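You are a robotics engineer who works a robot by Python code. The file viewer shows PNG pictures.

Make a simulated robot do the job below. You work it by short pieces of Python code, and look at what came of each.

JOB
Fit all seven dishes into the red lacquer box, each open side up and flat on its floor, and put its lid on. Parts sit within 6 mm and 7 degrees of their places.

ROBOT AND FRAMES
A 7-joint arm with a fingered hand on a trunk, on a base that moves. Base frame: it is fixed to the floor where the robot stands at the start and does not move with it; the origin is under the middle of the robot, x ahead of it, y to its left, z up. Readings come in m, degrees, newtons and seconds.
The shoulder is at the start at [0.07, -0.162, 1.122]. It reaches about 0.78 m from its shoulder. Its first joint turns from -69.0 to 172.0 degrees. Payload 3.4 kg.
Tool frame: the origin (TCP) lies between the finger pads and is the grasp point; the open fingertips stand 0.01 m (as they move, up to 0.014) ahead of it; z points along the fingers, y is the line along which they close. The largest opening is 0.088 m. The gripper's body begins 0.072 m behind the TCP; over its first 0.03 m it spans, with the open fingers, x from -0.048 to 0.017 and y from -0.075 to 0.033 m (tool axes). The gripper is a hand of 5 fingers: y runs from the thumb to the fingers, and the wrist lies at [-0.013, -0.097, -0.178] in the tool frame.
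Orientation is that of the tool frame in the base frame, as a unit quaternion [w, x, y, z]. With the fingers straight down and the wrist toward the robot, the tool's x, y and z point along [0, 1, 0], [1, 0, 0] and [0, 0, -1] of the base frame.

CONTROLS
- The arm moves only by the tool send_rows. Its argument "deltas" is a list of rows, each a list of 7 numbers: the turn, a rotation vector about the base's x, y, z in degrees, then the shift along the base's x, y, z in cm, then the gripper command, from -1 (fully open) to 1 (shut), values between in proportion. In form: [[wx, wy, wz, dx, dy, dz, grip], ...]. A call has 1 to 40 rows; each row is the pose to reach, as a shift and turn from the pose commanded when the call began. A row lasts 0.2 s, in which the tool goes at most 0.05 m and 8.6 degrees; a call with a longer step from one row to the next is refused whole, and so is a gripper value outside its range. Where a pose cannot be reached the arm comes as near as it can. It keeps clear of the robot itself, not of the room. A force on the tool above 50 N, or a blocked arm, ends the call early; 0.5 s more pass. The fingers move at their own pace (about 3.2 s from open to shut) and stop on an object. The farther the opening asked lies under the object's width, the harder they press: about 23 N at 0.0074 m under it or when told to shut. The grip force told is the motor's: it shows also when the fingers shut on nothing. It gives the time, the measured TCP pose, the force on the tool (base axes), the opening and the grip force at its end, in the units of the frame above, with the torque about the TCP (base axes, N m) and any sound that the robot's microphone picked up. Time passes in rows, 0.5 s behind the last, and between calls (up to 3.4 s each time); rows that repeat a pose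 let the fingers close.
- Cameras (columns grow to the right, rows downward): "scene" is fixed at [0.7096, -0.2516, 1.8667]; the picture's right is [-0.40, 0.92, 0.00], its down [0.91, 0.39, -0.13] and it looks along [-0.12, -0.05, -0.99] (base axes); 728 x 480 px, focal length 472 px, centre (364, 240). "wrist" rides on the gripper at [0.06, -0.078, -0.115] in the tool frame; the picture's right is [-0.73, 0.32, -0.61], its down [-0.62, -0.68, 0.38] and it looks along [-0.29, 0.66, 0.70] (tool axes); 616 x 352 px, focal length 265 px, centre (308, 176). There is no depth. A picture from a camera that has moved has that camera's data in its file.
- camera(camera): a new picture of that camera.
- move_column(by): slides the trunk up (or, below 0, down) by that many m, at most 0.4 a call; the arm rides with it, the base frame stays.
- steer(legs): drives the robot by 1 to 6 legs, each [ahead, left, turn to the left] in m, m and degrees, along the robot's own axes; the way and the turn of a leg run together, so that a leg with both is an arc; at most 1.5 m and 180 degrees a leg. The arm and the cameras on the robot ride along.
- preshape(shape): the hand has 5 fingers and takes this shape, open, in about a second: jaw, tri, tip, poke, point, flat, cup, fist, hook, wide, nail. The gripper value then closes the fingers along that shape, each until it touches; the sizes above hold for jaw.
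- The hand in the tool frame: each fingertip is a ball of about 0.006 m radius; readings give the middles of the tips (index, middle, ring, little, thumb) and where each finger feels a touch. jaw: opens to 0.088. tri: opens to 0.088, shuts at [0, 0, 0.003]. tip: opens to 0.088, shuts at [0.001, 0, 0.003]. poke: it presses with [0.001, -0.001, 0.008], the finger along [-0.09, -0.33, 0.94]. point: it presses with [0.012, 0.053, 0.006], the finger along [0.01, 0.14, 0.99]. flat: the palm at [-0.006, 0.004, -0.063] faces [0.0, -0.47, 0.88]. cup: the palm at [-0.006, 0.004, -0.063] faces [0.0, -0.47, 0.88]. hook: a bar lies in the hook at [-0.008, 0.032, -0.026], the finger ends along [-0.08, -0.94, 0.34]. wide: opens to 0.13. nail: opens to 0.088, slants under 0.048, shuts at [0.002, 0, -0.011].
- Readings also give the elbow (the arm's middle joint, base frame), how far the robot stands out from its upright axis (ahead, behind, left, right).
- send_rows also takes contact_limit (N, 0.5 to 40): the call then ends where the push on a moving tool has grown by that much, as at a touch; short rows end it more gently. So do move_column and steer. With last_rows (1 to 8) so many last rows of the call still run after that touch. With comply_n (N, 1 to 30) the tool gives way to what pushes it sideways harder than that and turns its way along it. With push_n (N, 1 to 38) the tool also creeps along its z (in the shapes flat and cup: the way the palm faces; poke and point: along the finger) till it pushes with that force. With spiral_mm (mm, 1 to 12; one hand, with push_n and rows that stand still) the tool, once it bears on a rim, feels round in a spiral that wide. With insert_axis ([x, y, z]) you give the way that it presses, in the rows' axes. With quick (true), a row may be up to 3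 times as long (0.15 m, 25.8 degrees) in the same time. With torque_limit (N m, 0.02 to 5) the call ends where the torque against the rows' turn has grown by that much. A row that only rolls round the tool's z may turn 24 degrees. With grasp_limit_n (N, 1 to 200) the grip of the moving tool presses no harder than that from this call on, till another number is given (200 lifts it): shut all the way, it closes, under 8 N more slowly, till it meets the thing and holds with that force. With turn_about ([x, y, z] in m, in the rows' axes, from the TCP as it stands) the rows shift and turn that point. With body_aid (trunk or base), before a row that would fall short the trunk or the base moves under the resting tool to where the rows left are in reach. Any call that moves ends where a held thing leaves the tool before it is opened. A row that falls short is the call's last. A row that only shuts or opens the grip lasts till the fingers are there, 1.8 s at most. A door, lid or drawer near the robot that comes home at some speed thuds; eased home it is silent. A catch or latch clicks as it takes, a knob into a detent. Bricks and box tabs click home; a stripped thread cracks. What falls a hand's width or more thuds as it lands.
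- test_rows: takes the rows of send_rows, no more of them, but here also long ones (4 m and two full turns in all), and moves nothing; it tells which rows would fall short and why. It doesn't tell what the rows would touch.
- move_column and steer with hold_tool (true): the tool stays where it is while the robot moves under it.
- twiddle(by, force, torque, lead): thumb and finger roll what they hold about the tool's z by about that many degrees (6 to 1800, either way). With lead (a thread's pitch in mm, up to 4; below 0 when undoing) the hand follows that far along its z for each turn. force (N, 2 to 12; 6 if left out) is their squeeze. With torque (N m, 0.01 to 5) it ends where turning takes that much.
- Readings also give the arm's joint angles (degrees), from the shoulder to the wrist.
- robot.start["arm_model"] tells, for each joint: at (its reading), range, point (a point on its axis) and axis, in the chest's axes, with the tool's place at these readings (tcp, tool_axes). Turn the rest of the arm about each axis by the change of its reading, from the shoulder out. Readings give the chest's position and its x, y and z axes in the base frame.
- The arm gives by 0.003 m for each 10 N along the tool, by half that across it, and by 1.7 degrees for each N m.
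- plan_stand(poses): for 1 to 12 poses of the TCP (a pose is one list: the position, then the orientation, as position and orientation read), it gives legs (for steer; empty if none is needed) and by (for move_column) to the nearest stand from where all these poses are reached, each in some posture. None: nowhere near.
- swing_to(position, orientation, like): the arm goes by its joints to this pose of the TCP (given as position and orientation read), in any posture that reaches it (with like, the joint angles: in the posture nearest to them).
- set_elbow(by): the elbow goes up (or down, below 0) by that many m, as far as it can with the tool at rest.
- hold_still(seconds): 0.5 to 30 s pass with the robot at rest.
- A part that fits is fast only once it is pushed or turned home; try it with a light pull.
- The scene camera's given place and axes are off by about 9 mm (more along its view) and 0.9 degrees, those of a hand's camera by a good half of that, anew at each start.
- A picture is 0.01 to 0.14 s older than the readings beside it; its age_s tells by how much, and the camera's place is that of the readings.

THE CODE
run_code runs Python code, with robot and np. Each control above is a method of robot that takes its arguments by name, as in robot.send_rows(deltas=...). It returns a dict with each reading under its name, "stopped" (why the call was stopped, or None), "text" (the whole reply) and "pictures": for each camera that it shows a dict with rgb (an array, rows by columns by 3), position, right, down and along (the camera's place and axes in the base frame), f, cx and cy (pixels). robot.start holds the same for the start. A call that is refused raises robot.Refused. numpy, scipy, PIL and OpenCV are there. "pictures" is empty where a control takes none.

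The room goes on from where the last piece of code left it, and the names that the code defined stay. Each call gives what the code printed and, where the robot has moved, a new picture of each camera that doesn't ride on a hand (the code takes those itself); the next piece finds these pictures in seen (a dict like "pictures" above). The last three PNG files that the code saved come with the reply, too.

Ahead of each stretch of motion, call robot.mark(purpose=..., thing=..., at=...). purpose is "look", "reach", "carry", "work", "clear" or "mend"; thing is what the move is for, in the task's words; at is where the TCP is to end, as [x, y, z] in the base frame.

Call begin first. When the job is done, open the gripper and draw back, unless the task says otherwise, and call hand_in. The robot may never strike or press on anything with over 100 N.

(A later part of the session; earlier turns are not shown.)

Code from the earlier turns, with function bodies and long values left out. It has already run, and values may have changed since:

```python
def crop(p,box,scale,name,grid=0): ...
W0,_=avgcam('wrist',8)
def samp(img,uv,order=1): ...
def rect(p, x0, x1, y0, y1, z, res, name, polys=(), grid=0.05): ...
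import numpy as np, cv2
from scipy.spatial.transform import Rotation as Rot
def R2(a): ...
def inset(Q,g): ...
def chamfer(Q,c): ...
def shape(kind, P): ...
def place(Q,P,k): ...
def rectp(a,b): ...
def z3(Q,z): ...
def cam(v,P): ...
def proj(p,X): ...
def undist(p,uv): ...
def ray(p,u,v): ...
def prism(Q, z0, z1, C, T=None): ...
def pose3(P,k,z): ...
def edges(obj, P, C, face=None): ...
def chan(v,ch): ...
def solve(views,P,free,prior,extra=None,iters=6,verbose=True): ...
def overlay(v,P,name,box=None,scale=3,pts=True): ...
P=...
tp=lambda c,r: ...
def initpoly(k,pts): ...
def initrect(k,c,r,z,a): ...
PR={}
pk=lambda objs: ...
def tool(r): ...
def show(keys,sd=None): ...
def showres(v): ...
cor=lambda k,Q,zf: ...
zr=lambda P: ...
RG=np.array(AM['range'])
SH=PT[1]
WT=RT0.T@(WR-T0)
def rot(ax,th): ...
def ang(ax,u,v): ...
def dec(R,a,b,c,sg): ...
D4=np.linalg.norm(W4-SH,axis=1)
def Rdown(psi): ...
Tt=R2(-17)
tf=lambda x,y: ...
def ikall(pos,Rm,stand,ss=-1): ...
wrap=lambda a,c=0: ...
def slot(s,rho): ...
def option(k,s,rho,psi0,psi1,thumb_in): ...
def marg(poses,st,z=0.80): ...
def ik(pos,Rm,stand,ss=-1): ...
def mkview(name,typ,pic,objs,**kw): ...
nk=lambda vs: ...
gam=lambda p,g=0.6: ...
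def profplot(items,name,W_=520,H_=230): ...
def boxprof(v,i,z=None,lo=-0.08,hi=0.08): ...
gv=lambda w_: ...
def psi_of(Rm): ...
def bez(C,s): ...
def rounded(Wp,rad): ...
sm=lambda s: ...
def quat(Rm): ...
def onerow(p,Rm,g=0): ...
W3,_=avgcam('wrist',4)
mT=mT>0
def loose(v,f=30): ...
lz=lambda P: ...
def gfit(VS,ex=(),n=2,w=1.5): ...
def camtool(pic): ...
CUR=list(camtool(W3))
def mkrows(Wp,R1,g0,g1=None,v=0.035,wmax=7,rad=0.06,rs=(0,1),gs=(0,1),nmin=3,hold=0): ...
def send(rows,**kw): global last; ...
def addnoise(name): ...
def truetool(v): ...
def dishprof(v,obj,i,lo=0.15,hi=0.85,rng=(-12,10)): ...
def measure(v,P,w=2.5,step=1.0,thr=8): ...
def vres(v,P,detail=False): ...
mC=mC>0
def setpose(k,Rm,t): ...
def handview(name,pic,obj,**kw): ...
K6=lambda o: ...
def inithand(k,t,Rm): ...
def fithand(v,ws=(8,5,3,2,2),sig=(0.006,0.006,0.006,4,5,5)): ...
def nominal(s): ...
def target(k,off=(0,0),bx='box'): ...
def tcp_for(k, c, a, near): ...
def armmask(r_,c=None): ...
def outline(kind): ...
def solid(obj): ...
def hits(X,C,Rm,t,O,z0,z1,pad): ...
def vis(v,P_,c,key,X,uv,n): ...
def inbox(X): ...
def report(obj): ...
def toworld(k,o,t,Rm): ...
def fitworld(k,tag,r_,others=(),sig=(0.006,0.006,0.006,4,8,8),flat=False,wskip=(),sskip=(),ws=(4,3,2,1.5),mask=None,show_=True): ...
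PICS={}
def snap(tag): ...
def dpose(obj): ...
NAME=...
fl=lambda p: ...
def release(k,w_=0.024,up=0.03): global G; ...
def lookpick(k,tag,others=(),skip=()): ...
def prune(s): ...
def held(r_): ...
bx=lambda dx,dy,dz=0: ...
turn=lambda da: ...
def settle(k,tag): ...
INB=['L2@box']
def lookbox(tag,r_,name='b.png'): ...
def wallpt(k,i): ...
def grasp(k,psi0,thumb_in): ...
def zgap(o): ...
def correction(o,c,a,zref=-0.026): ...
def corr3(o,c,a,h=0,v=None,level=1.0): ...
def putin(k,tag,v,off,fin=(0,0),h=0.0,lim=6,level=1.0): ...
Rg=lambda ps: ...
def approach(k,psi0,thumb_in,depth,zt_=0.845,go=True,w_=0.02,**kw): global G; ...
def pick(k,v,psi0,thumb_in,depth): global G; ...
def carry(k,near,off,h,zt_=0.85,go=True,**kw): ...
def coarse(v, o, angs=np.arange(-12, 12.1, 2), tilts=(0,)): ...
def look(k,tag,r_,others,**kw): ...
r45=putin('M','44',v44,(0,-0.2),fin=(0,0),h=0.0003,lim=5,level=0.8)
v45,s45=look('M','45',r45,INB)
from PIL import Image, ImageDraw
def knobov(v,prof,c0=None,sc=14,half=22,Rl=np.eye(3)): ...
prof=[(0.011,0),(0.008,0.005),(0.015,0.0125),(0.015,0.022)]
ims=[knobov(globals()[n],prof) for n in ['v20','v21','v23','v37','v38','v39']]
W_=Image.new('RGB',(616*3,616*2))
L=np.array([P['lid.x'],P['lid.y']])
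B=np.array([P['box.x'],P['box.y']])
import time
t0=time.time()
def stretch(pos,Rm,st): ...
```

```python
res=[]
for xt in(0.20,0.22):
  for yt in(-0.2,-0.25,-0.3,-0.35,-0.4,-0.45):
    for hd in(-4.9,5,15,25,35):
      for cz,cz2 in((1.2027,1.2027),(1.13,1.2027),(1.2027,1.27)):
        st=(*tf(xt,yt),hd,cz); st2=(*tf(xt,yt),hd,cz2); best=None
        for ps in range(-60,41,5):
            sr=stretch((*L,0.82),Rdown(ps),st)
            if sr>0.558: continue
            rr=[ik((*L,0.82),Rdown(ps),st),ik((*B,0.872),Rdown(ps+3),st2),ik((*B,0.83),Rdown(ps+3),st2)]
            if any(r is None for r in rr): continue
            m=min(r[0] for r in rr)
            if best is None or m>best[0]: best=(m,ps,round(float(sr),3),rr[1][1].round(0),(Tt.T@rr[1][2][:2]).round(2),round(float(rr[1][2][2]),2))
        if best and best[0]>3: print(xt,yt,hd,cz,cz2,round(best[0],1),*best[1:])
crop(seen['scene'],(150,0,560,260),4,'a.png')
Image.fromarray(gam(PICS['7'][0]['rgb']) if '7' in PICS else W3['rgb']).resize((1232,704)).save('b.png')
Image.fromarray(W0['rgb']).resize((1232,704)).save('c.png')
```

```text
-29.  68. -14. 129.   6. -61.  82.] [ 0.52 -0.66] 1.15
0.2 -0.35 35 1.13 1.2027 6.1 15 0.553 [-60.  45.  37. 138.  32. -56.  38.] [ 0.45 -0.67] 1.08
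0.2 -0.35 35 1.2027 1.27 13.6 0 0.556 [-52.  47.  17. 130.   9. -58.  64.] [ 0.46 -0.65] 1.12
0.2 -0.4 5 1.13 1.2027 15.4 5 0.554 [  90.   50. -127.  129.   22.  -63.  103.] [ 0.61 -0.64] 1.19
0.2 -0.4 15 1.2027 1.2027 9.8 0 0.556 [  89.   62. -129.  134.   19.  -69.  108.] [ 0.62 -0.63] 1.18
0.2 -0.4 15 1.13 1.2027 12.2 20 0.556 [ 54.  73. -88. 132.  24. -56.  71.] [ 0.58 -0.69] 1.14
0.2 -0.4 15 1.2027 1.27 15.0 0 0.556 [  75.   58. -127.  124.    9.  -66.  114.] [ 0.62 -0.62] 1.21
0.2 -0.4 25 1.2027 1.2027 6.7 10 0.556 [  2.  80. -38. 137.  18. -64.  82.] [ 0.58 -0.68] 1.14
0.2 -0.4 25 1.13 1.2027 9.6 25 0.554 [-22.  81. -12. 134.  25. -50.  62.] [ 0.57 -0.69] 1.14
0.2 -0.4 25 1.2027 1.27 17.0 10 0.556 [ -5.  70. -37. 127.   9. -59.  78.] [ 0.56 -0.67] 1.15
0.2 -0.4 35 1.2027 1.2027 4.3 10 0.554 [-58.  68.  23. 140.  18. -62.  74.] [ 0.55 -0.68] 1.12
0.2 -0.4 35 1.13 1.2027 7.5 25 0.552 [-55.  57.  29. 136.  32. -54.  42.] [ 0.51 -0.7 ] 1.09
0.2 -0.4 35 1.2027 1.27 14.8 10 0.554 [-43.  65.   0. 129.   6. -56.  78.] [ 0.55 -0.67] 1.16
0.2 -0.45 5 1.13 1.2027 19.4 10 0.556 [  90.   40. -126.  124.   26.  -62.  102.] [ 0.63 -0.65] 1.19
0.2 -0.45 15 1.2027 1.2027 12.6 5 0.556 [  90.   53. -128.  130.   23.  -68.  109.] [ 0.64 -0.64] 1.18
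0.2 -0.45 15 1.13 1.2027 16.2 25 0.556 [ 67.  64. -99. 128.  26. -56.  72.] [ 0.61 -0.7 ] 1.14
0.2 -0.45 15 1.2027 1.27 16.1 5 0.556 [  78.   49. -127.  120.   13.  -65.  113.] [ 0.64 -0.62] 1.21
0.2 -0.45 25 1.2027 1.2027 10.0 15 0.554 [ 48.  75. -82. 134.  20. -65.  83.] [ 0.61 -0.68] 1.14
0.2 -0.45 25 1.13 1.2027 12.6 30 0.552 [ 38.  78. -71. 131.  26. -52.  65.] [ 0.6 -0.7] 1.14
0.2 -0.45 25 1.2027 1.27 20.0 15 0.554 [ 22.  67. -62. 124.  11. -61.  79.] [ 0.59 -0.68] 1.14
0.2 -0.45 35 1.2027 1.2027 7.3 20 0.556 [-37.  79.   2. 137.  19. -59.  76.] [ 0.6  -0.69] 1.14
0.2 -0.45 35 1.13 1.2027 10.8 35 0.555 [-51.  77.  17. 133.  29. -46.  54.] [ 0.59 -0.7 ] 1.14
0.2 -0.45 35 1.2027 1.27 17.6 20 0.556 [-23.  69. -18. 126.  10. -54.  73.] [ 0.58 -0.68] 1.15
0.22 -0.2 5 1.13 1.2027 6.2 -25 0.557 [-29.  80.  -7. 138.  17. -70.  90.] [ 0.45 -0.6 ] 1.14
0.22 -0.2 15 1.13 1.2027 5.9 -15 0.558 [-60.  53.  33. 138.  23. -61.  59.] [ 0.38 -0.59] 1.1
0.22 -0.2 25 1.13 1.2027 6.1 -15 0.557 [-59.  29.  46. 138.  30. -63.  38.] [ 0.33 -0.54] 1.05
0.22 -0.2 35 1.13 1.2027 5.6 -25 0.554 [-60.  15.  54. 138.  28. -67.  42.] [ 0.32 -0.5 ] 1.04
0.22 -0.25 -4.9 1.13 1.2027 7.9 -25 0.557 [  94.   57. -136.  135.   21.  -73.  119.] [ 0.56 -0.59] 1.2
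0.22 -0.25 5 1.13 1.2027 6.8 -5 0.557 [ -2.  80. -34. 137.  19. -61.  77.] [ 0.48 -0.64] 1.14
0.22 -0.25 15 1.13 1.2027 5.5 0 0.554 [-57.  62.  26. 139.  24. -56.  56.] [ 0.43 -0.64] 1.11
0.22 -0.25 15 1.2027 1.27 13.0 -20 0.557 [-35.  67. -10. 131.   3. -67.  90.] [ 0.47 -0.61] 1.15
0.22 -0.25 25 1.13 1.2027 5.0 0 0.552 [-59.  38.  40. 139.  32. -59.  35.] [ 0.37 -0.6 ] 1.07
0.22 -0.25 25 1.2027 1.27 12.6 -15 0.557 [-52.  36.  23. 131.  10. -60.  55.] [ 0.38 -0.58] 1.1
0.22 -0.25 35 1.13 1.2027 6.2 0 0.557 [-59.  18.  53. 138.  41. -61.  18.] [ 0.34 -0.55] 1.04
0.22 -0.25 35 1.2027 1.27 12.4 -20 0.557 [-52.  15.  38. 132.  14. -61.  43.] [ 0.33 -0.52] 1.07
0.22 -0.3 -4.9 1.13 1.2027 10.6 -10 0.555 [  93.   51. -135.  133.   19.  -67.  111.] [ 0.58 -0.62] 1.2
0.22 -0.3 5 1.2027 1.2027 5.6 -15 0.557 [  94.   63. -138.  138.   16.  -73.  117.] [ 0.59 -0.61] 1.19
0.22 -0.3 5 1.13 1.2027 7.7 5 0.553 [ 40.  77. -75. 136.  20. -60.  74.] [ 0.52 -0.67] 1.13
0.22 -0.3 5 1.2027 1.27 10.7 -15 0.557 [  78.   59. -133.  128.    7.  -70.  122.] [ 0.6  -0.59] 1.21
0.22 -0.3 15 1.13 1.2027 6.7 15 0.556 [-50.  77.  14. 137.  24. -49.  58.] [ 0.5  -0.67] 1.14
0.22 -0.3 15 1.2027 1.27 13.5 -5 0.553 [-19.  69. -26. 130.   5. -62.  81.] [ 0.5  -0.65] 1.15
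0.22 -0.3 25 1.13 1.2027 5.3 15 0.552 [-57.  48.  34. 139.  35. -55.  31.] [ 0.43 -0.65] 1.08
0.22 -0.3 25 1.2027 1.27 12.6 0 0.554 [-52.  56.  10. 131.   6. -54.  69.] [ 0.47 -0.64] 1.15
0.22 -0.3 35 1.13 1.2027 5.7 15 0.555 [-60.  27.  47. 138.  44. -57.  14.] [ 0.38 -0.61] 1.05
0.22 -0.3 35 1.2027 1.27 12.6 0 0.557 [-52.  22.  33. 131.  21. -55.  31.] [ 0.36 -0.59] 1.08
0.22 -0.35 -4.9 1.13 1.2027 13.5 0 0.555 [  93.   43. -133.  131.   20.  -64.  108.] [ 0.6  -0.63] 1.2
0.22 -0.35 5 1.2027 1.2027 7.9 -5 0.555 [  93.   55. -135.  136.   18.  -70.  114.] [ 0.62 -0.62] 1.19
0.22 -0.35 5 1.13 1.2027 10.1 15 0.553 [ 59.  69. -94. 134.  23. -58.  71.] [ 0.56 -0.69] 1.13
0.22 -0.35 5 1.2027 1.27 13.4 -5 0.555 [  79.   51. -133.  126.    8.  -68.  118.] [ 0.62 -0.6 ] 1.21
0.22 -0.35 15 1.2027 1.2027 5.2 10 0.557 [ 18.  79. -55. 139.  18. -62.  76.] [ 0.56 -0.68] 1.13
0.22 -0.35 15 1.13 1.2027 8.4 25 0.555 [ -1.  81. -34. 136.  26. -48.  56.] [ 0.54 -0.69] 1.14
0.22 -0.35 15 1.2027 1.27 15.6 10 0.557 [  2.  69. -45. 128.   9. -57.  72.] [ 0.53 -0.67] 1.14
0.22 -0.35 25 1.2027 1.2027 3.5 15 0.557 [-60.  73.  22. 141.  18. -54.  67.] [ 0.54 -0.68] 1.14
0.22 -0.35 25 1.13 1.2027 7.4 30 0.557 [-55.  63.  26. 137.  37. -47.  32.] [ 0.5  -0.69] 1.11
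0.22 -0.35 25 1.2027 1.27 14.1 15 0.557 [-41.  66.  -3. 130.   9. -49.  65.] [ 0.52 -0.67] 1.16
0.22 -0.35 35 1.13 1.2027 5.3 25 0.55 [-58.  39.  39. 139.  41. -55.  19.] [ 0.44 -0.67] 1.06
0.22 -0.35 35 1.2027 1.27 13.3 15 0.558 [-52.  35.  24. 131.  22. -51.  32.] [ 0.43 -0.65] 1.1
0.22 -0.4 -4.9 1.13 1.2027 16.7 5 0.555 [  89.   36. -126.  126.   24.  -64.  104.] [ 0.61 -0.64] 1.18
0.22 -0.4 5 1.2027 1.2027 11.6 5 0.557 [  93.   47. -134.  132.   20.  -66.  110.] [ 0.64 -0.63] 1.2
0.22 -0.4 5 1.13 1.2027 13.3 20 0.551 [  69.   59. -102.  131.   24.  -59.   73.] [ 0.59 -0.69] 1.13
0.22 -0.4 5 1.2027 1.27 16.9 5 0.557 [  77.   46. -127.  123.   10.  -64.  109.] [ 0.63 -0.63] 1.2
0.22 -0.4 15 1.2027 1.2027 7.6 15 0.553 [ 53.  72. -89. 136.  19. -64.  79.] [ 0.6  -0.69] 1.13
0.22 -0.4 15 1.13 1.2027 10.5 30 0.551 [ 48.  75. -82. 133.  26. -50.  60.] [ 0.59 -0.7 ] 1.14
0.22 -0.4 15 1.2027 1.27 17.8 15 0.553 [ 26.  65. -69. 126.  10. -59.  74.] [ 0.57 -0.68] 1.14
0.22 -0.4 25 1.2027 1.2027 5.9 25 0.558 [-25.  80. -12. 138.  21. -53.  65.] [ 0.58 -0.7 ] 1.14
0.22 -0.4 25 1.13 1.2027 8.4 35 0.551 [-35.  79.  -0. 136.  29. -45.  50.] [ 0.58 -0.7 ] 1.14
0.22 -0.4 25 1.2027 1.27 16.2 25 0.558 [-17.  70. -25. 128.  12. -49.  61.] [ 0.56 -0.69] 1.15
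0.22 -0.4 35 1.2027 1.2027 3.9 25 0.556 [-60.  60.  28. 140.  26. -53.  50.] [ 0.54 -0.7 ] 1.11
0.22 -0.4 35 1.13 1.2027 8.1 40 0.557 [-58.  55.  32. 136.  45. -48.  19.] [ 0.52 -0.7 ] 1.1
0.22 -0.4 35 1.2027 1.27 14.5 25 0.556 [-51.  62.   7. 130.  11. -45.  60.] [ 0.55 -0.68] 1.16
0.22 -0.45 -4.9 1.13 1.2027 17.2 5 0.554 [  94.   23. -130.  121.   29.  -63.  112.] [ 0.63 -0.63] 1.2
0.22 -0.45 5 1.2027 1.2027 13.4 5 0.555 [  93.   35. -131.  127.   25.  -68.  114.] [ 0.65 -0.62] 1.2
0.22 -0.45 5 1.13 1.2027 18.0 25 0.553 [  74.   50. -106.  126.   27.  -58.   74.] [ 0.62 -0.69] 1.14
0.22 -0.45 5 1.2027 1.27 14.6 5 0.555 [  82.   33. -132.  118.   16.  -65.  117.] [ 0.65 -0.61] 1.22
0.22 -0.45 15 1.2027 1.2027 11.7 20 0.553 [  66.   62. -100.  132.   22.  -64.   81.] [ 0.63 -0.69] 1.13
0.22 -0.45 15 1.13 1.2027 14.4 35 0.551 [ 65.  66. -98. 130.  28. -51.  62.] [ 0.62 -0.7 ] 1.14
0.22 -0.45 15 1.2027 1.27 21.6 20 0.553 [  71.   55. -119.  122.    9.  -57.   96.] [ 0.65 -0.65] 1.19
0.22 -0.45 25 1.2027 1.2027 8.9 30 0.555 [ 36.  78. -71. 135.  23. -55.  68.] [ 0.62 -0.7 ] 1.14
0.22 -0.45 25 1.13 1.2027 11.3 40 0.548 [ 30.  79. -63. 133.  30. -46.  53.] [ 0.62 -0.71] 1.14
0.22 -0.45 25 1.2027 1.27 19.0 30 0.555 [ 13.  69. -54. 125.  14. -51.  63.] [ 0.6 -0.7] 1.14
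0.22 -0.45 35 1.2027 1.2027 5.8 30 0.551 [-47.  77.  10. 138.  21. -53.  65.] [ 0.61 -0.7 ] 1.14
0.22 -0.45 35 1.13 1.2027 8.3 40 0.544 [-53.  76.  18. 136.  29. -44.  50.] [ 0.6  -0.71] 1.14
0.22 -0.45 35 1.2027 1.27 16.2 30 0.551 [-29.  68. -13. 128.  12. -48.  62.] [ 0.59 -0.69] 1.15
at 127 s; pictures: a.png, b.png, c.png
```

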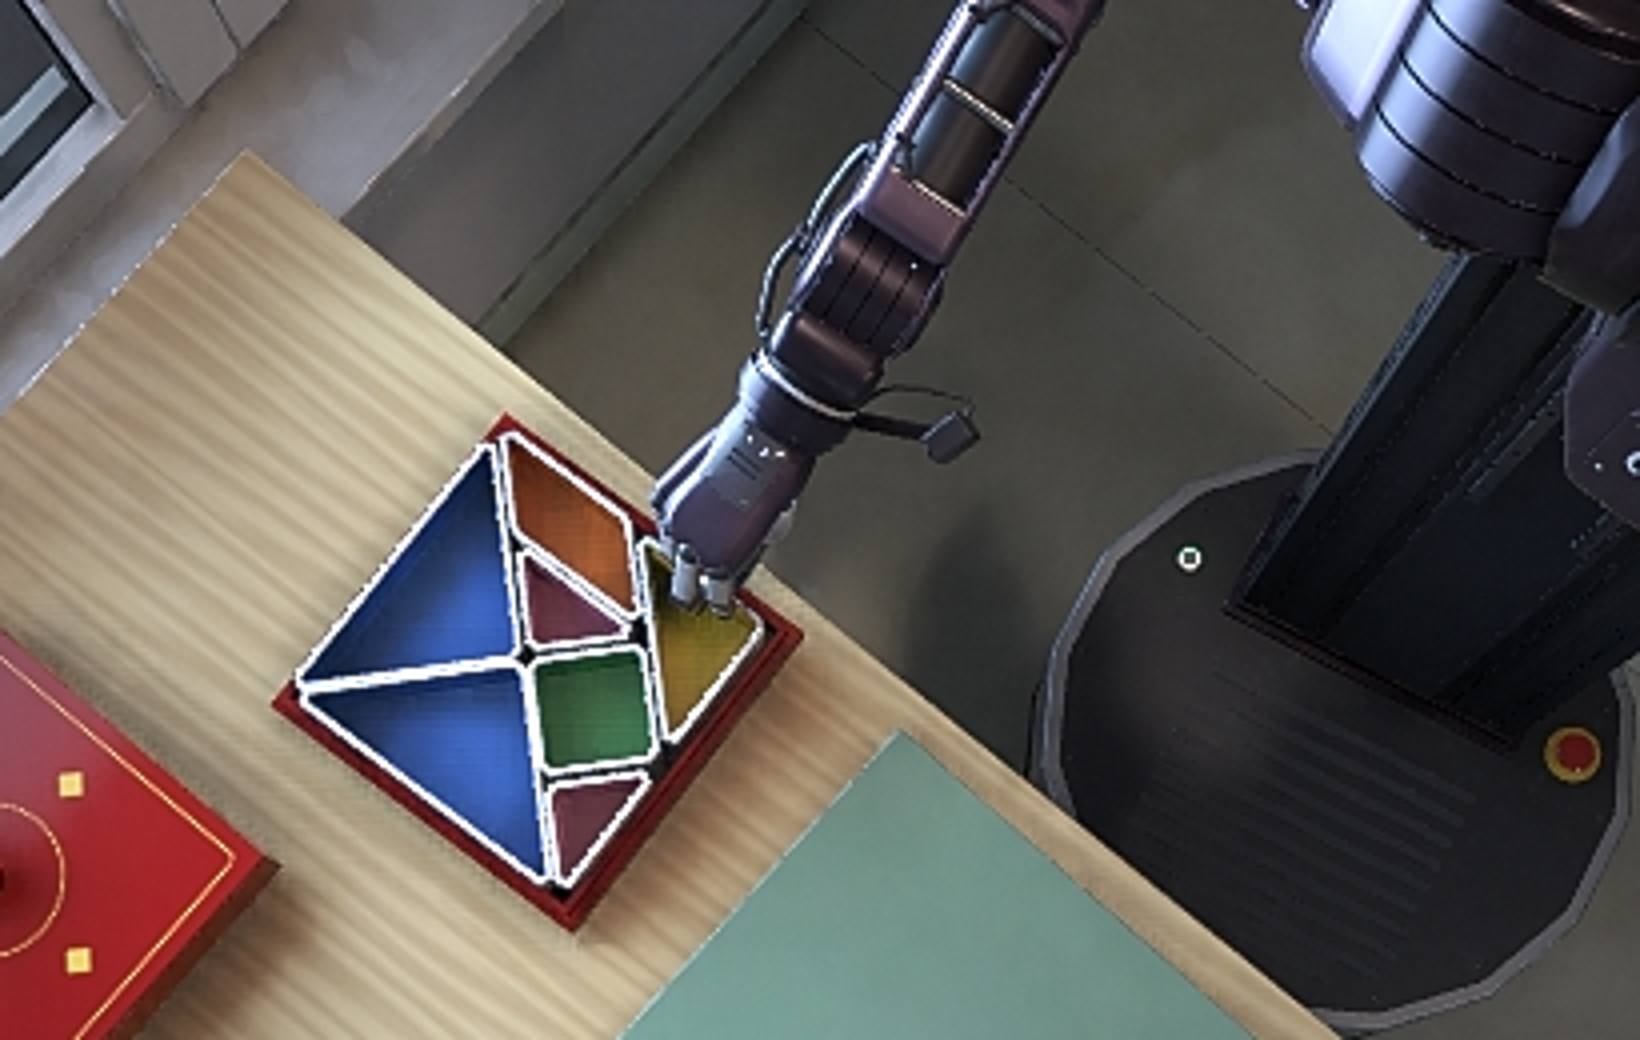

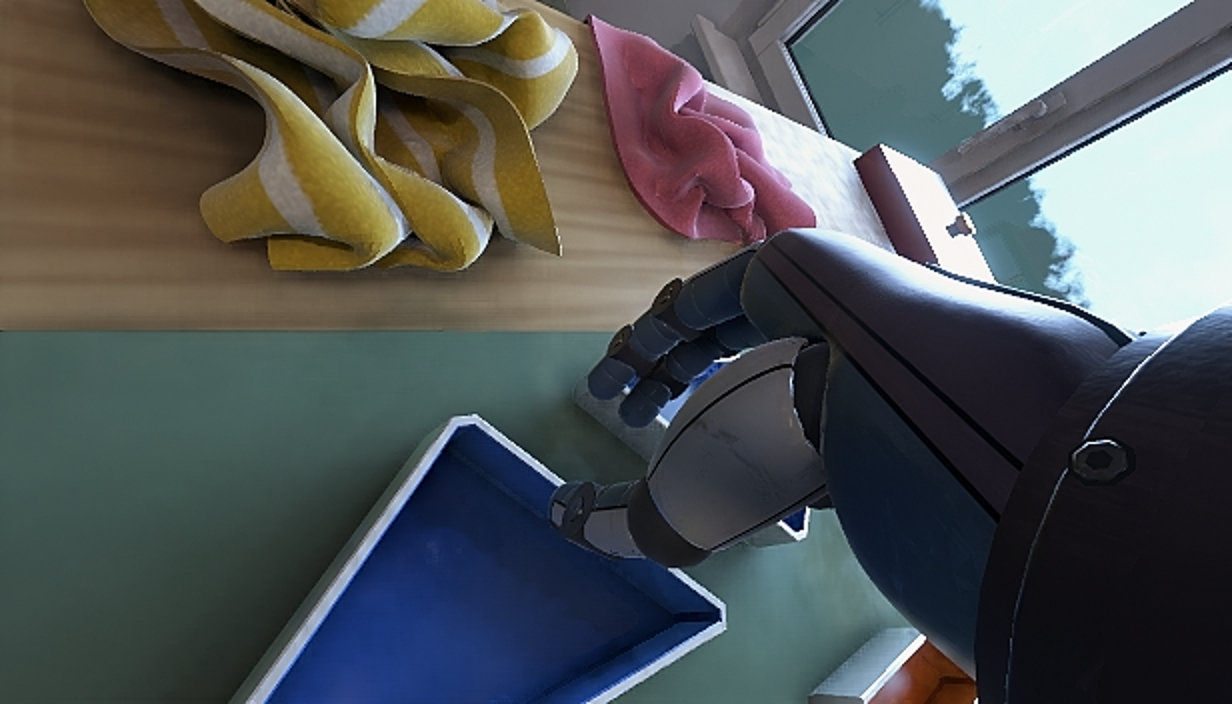

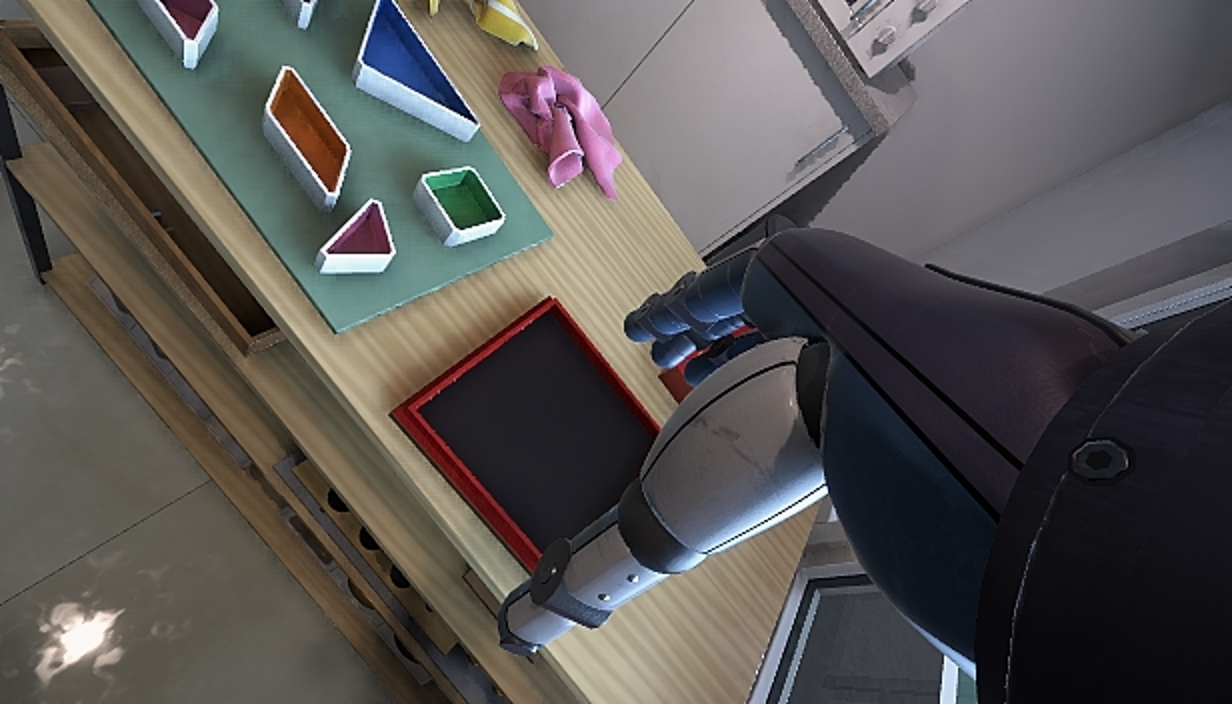

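```python
ST0=(0.1973,-0.0202,-4.9,1.2027)
Rz=lambda a:Rot.from_rotvec([0,0,np.radians(a)]).as_matrix()
def emu(pos,Rm,st):
    A=Rz(ST0[2]-st[2]); return A@(np.array(pos)-[st[0],st[1],st[3]])+[ST0[0],ST0[1],ST0[3]],A@Rm
def torow(p,Rm,g): return [*np.degrees(Rot.from_matrix(Rm@CUR[1].T).as_rotvec()),*((p-CUR[0])*100),g]
def trial(xt,yt,hd,cz2,ps,cz=1.2027,full=False):
    st=(*tf(xt,yt),hd,cz); st2=(*tf(xt,yt),hd,cz2)
    seq=[(CUR[0]+[0,0,0.03],CUR[1]),(CUR[0]+[0.08,0,0.11],Rdown(ps-hd-4.9)),emu((*L,0.87),Rdown(ps),st),emu((*L,0.82),Rdown(ps),st)]
    for f in(0,0.25,0.5,0.75,1): seq.append(emu((*(L+(B-L)*f),0.885-0.013*f),Rdown(ps+3*f),st2))
    seq+=[emu((*B,0.872),Rdown(ps+3+5),st2),emu((*B,0.872),Rdown(ps+3-5),st2),emu((*B,0.83),Rdown(ps+3),st2),emu((*B,0.88),Rdown(ps+3),st2)]
    t=robot.test_rows(deltas=[[float(x) for x in torow(p,Rm,0)] for p,Rm in seq])['text']
    print((xt,yt,hd,cz,cz2,ps),'stretch',round(stretch((*L,0.82),Rdown(ps),st),3),t if full else t.split('\nfingertips')[0][:600])
trial(0.22,-0.3,15,1.27,-5,full=True)
trial(0.22,-0.3,15,1.2027,-5)
trial(0.22,-0.25,15,1.27,-20)
trial(0.22,-0.35,5,1.2027,-5)
trial(0.22,-0.4,5,1.2027,5)
trial(0.205,-0.3,15,1.27,-5)
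trial(0.235,-0.3,15,1.27,-5)
```

```text
(0.22, -0.3, 15, 1.2027, 1.27, -5) stretch 0.553 every row is in reach
fingertips at the last pose, as now bent (base frame): [[0.503, -0.328, 0.808], [0.497, -0.342, 0.807], [0.484, -0.352, 0.866], [0.481, -0.362, 0.87], [0.49, -0.332, 0.809]]
(0.22, -0.3, 15, 1.2027, 1.2027, -5) stretch 0.553 every row is in reach
(0.22, -0.25, 15, 1.2027, 1.27, -20) stretch 0.557 every row is in reach
(0.22, -0.35, 5, 1.2027, 1.2027, -5) stretch 0.555 every row is in reach
(0.22, -0.4, 5, 1.2027, 1.2027, 5) stretch 0.557 every row is in reach
(0.205, -0.3, 15, 1.2027, 1.27, -5) stretch 0.567 every row is in reach
(0.235, -0.3, 15, 1.2027, 1.27, -5) stretch 0.54 every row is in reach
at 127 s; pictures: scene
```

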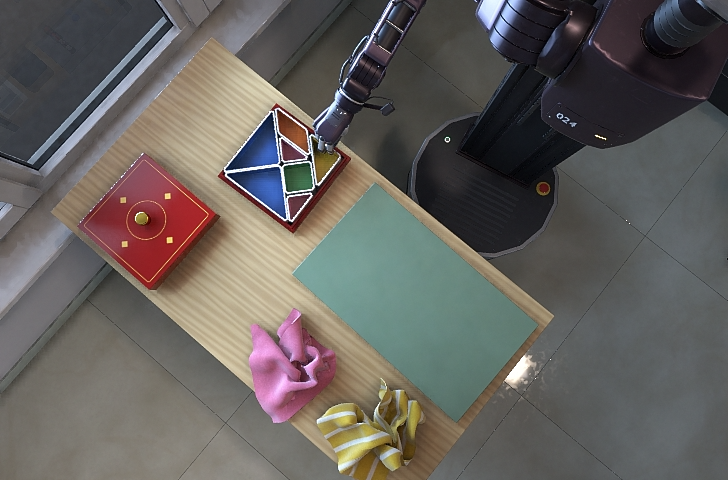

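```python
robot.mark(purpose='clear',thing=NAME['M'],at=fl(CUR[0]+[0,0,0.065])); G=gv(0.014)
zs=[0.02,0.06,0.15,0.3,0.7,1.6,3.0,4.6,5.9,6.5]
rows=[[0,0,0,0,0,z_,G] for z_ in zs]
# drift forward over the box once above the rims
for r_,f in zip(rows[-4:],(0.15,0.5,0.85,1)): r_[3]=3*f; r_[4]=-1.5*f
t_=robot.test_rows(deltas=rows)['text']; print(t_)
if t_.startswith('every'):
    robot.mark(purpose='clear',thing=NAME['M'],at=fl(CUR[0]+[0.03,-0.015,0.065]))
    r46=send(rows); snap('46'); s46=lookbox('46',r46)
    Image.fromarray(PICS['46'][0]['rgb']).resize((1848,1056),Image.BICUBIC).save('a.png')
```

```text
every row is in reach
fingertips at the last pose, as now bent (base frame): [[0.47, -0.467, 0.857], [0.466, -0.482, 0.856], [0.438, -0.488, 0.91], [0.433, -0.497, 0.914], [0.459, -0.472, 0.855]]
clock: 129.9
position: [0.462, -0.4727, 0.8599]
orientation: [0.123, 0.797, 0.585, 0.092]
force: [0.2, 0.0, 0.2]
moment: [0.01, 0.01, -0.05]
grip_width: 0.0147
grip_force: 0.1
fingertips: [[0.0083, 0.0132, 0.0044], [-0.0087, 0.0128, 0.0026], [-0.0207, -0.0058, -0.0473], [-0.0302, -0.0062, -0.0519], [0.0, -0.0136, 0.0025]]
joint angles: [-55.6, 43.3, 35.4, 121.0, 32.4, -27.6, 26.2]
chest position: [0.1943, -0.0198, 1.2027] | stopped: None
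CUR [ 0.4638 -0.4741  0.8604] -17.44 [ 0.29   -0.0857 -0.9532]

box moved [np.float64(-0.0), np.float64(-0.0), np.float64(0.0186)]
s46 L2@box:i0 -0.13/0.01 L2@box:i1 -0.09/0.02 L2@box:i2 -0.09/0.05 L1@box:i0 -0.10/0.02 L1@box:i1 -0.07/0.02 L1@box:i2 -0.07/0.02 P@box:i0 -0.03/0.00 P@box:i1 -0.00/0.03 P@box:i2 -0.03/0.01 S2@box:i0 -0.04/0.04 S2@box:i1 -0.03/0.01 S2@box:i2 -0.03/0.02 S1@box:i0 -0.11/0.00 S1@box:i1 -0.07/0.03 S1@box:i2 -0.07/0.02 Q@box:i0 -0.01/0.01 Q@box:i1 0.06/0.02 Q@box:i2 -0.01/0.02 Q@box:i3 0.06/0.00 M@box:i0 -0.15/0.00 M@box:i1 -0.07/0.05 M@box:i2 -0.15/0.01 box:o1 -0.15/0.01 box:o2 0.01/0.03 box:s0 0.06/0.00 box:s3 0.03/0.03 box:l1 0.85/0.39 box:l2 -0.18/0.01 box:i2 0.52/0.06 []
L2@box angle -0.0 centre [  3.2 -68.5] off nominal [ 3.2 -1.3]
L1@box angle 89.92 centre [68.1 -1.5] off nominal [ 0.8 -1.5]
P@box angle -90.14 centre [-76.3 -29.5] off nominal [-0.4 -4.2]
S2@box angle -91.07 centre [-34.   -3.1] off nominal [-0.5 -3.1]
S1@box angle 180.14 centre [53.9 84.2] off nominal [3.3 0.1]
Q@box angle -134.89 centre [ 2.2 47.8] off nominal [ 2.2 -2.8]
M@box angle 44.58 centre [-64.1  67. ] off nominal [ 3.5 -0.6]
at 130 s; pictures: scene, b.png, a.png
```

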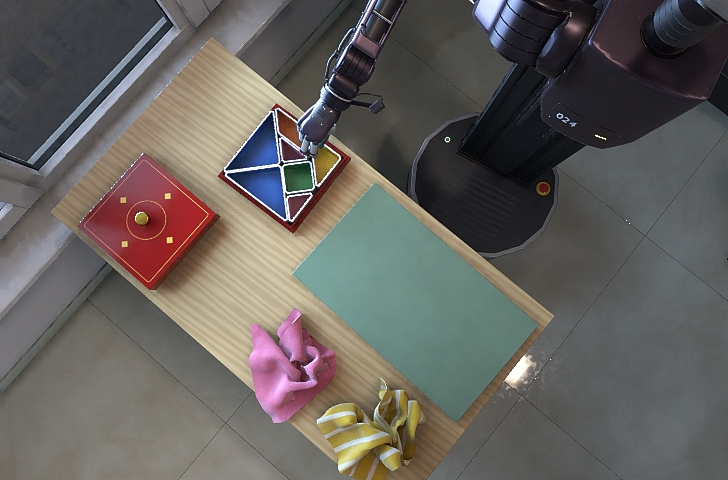

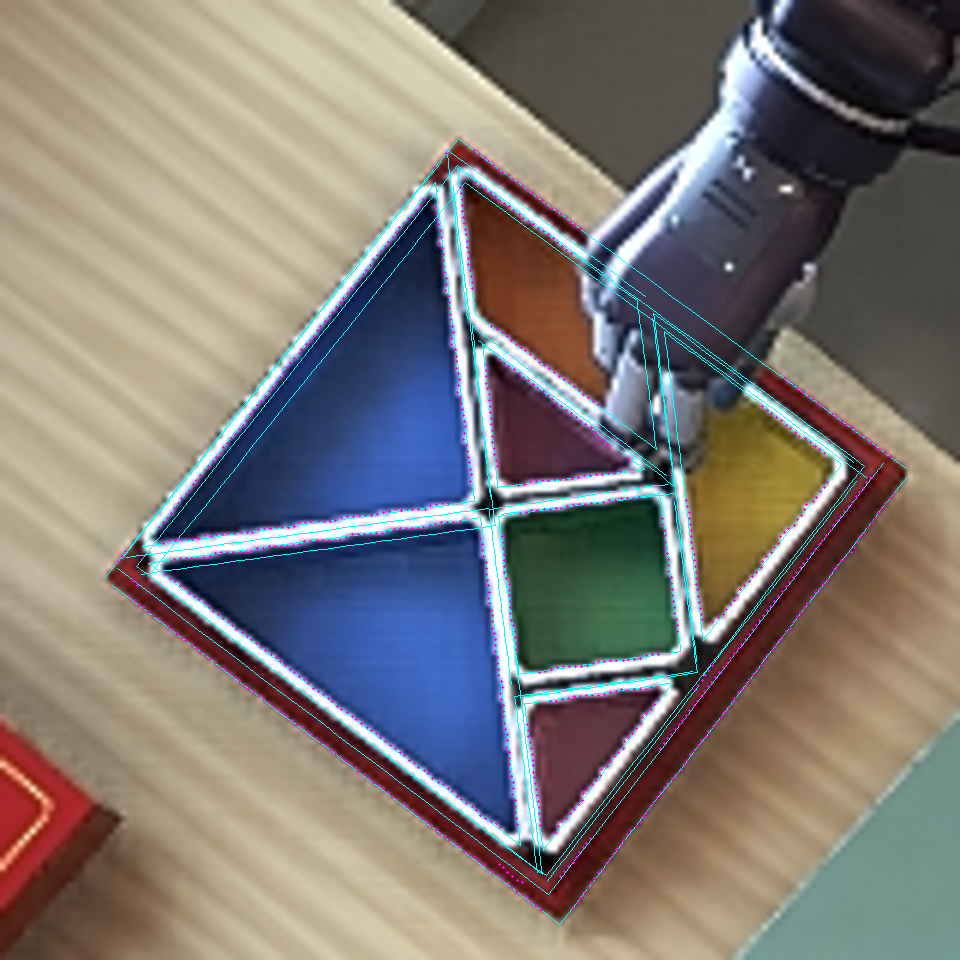

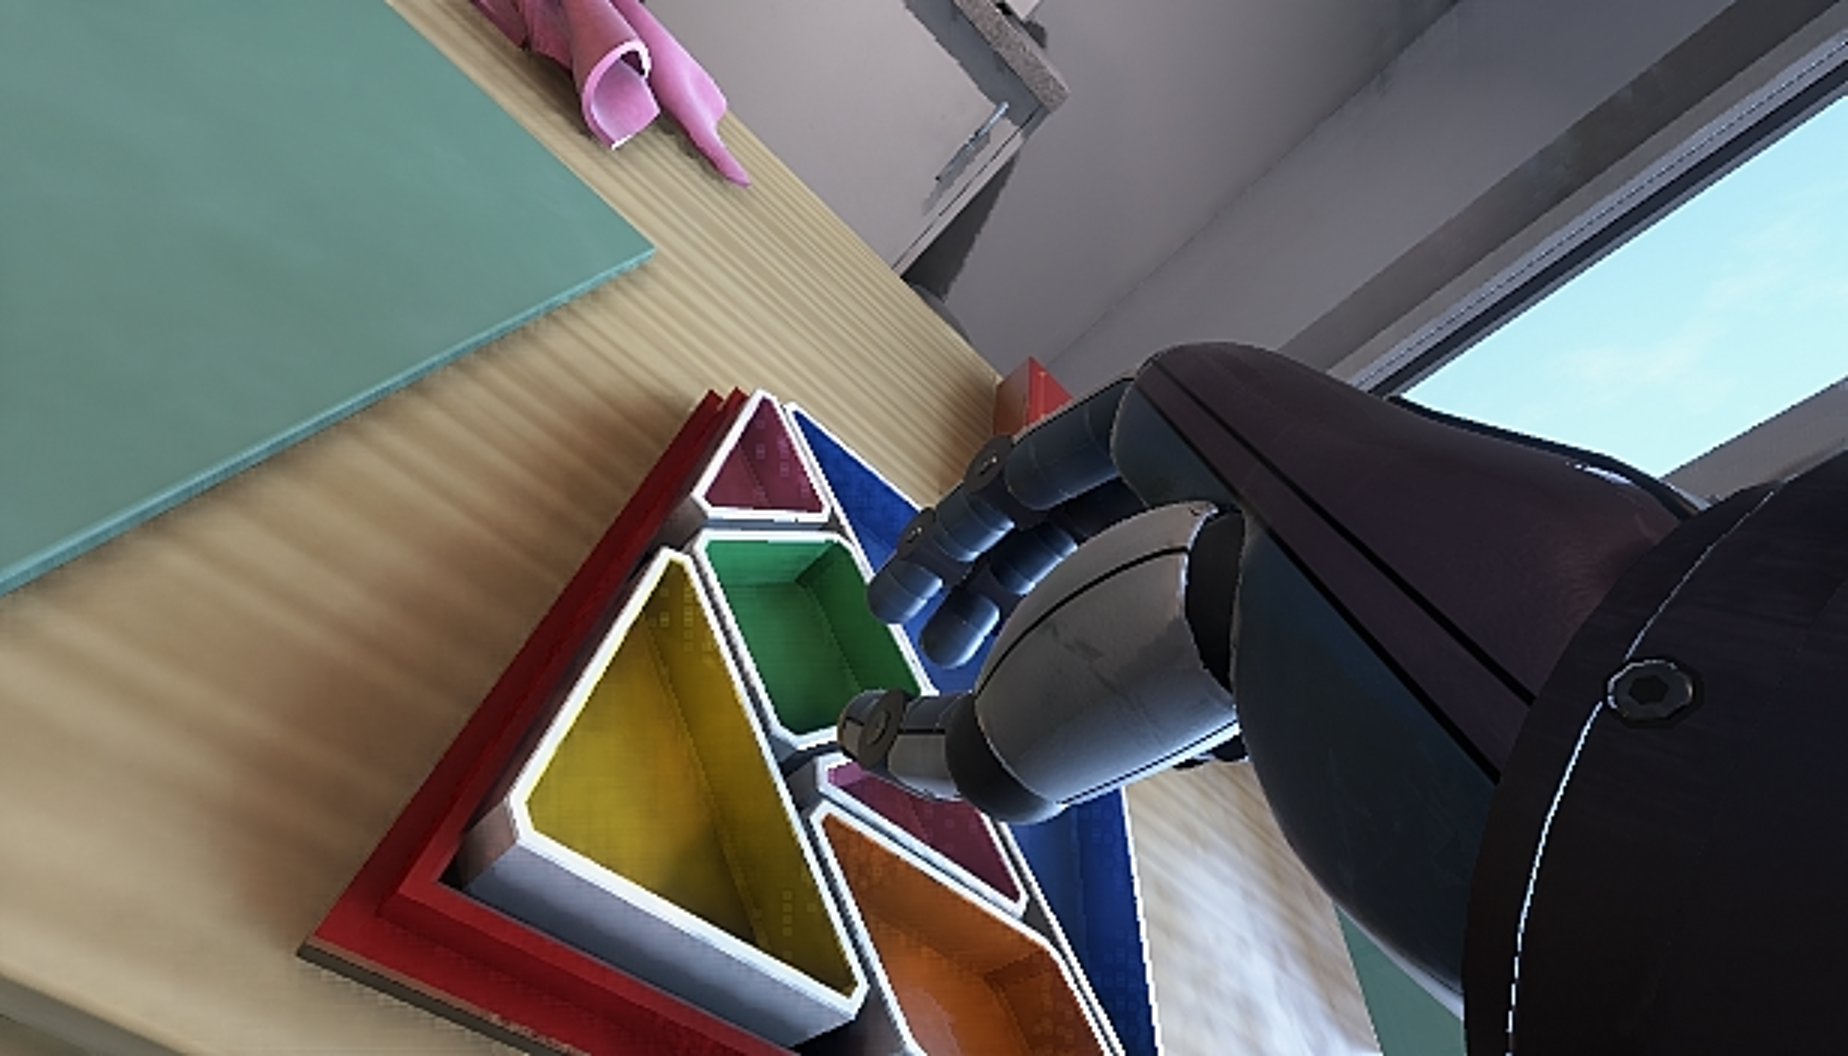

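```python
Pb=dict(P)
v46=mkview('w46','wrist',PICS['46'][0],INB+['box','mat'],mask=mT|mC,vis=vis,skip=['box:i*','box:f*'])
s46b=mkview('s46','scene',PICS['46'][1],INB,mask=armmask(r46),vis=vis,occ=['box'])
z0=P['zt']+P['fl2']+P['H']; keys=[]
PRx=dict(PR)
for o in INB:
    P[o+'.z']=z0; P[o+'.rx']=0; P[o+'.ry']=0; keys+=K6(o)
    PRx.update({q:(P[q],s_) for q,s_ in zip(K6(o),(0.003,0.003,0.005,2,3,3))})
for w_ in(3,2,1.5):
    for v in(v46,s46b):
        measure(v,P,w=min(w_,2) if v is s46b else w_)
        for key in list(v['obs']):
            if '@box:o' in key or '@box:p' in key: del v['obs'][key]
    sd=solve([v46,s46b],P,keys+nk([v46]),PRx,iters=8,verbose=False)
for o in INB: print(o,'dz mm',round((P[o+'.z']-z0)*1000,1),round(sd[o+'.z']*1000,1),'tilt',round(P[o+'.rx'],1),round(P[o+'.ry'],1),round(sd[o+'.rx'],1),round(sd[o+'.ry'],1))
overlay(v46,P,'a.png',None,3)
for q in list(P):
    if q in Pb: P[q]=Pb[q]
    elif not q.startswith('w46'): del P[q]
crop(gam(PICS['46'][0]['rgb']),(80,240,220,352),10,'b.png')
```

```text
L2@box dz mm -0.6 0.6 tilt -0.0 0.0 0.4 0.3
L1@box dz mm -0.5 0.4 tilt 0.2 0.1 0.3 0.3
P@box dz mm -0.1 0.4 tilt -0.2 -0.2 0.3 0.4
S2@box dz mm -0.3 0.6 tilt -0.1 0.0 0.6 1.9
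S1@box dz mm -0.4 0.4 tilt 1.1 -0.6 0.5 0.4
Q@box dz mm -0.5 0.4 tilt -0.2 0.2 0.4 0.3
M@box dz mm -0.3 0.4 tilt -0.2 -0.0 0.3 0.3
Traceback (most recent call last):
  File "code76", line 20, in <module>
    crop(gam(PICS['46'][0]['rgb']),(80,240,220,352),10,'b.png')
         ~~~^^^^^^^^^^^^^^^^^^^^^^
  File "code15", line 16, in <lambda>
    gam=lambda p,g=0.6:dict(p,rgb=(255*(p['rgb']/255.)**g).astype(np.uint8))
                                        ~^^^^^^^
IndexError: only integers, slices (`:`), ellipsis (`...`), numpy.newaxis (`None`) and integer or boolean arrays are valid indices
at 130 s; pictures: a.png
```

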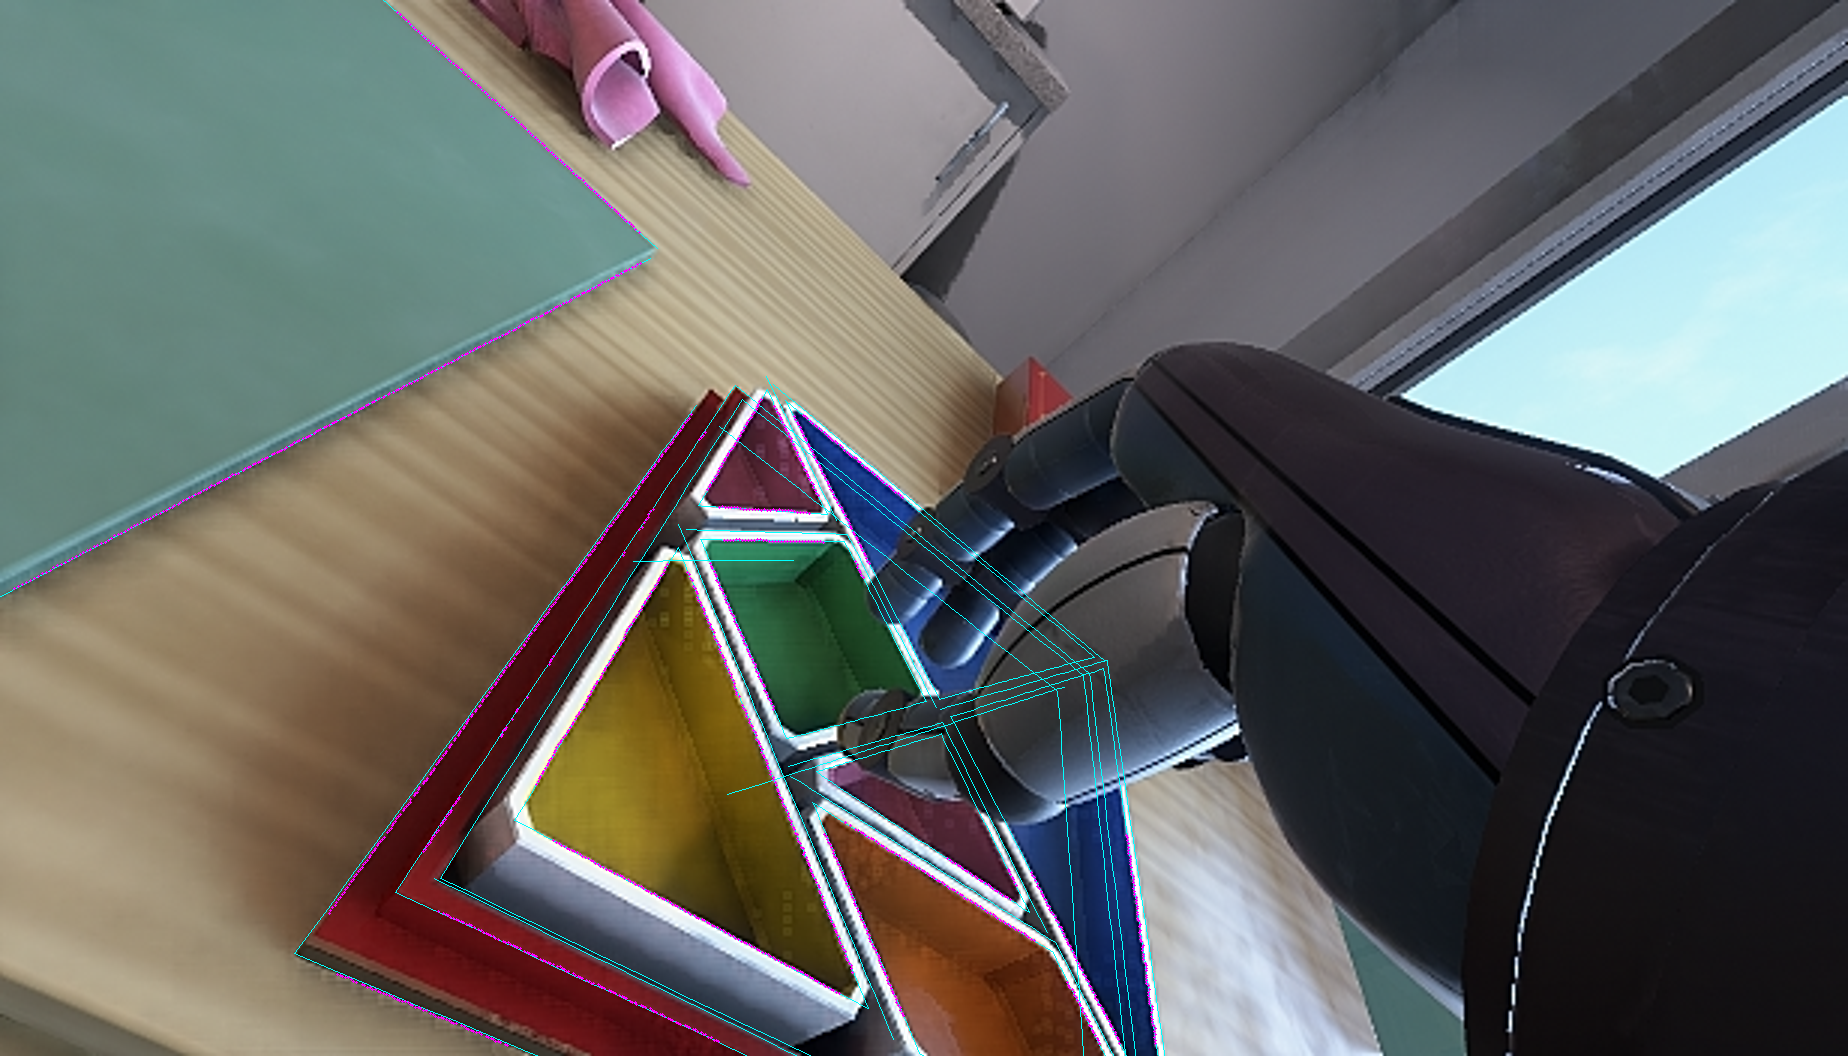

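```python
crop(gam(PICS['46'][0]),(80,240,220,352),10,'b.png')
print(r46['elbow'],[ (k,v) for k,v in r46.items() if 'robot' in k or 'stand' in k])
tgt=(*tf(0.215,-0.32),16.0)
for ps in(-15,-10,-5,0,5): print(ps,round(stretch((*L,0.817),Rdown(ps),(*tgt,1.2027)),4))
th=tgt[2]-ST0[2]; d=np.array(tgt[:2])-ST0[:2]
leg=R2(-(ST0[2]+th/2))@d/np.sinc(np.radians(th/2)/np.pi); print(leg,th)
for f in(0,0.25,0.5,0.75,1):
    c_=np.array(ST0[:2])+R2(ST0[2]+th*f/2)@leg*f*np.sinc(np.radians(th*f/2)/np.pi)
    ride=lambda X:Tt.T@(c_+R2(th*f)@(np.array(X[:2])-ST0[:2]))
    print(f,Tt.T@c_,'hand',ride(CUR[0]),'elbow',ride(r46['elbow']))
trial(0.215,-0.32,16,1.2027,-5); trial(0.215,-0.32,16,1.27,-5)
```

```text
[0.0694, -0.3926, 1.0595] [('robot x, y, heading', [0.1973, -0.0202, -4.9]), ('stands out', [0.342, 0.261, 0.261, 0.483])]
-15 0.5451
-10 0.5486
-5 0.5528
0 0.5577
5 0.5632
[-0.1192 -0.3407] 20.9
0 [0.1946 0.0384] hand [ 0.5821 -0.3178] elbow [ 0.1812 -0.3552]
0.25 [ 0.1874 -0.0516] hand [ 0.6057 -0.3709] elbow [ 0.2098 -0.4447]
0.5 [ 0.1884 -0.1417] hand [ 0.6341 -0.4217] elbow [ 0.2466 -0.5312]
0.75 [ 0.1976 -0.2315] hand [ 0.667  -0.4697] elbow [ 0.291 -0.614]
1 [ 0.215 -0.32 ] hand [ 0.7041 -0.5145] elbow [ 0.3428 -0.6924]
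(0.215, -0.32, 16, 1.2027, 1.2027, -5) stretch 0.552 every row is in reach
(0.215, -0.32, 16, 1.2027, 1.27, -5) stretch 0.552 every row is in reach
at 130 s; pictures: scene, b.png
```

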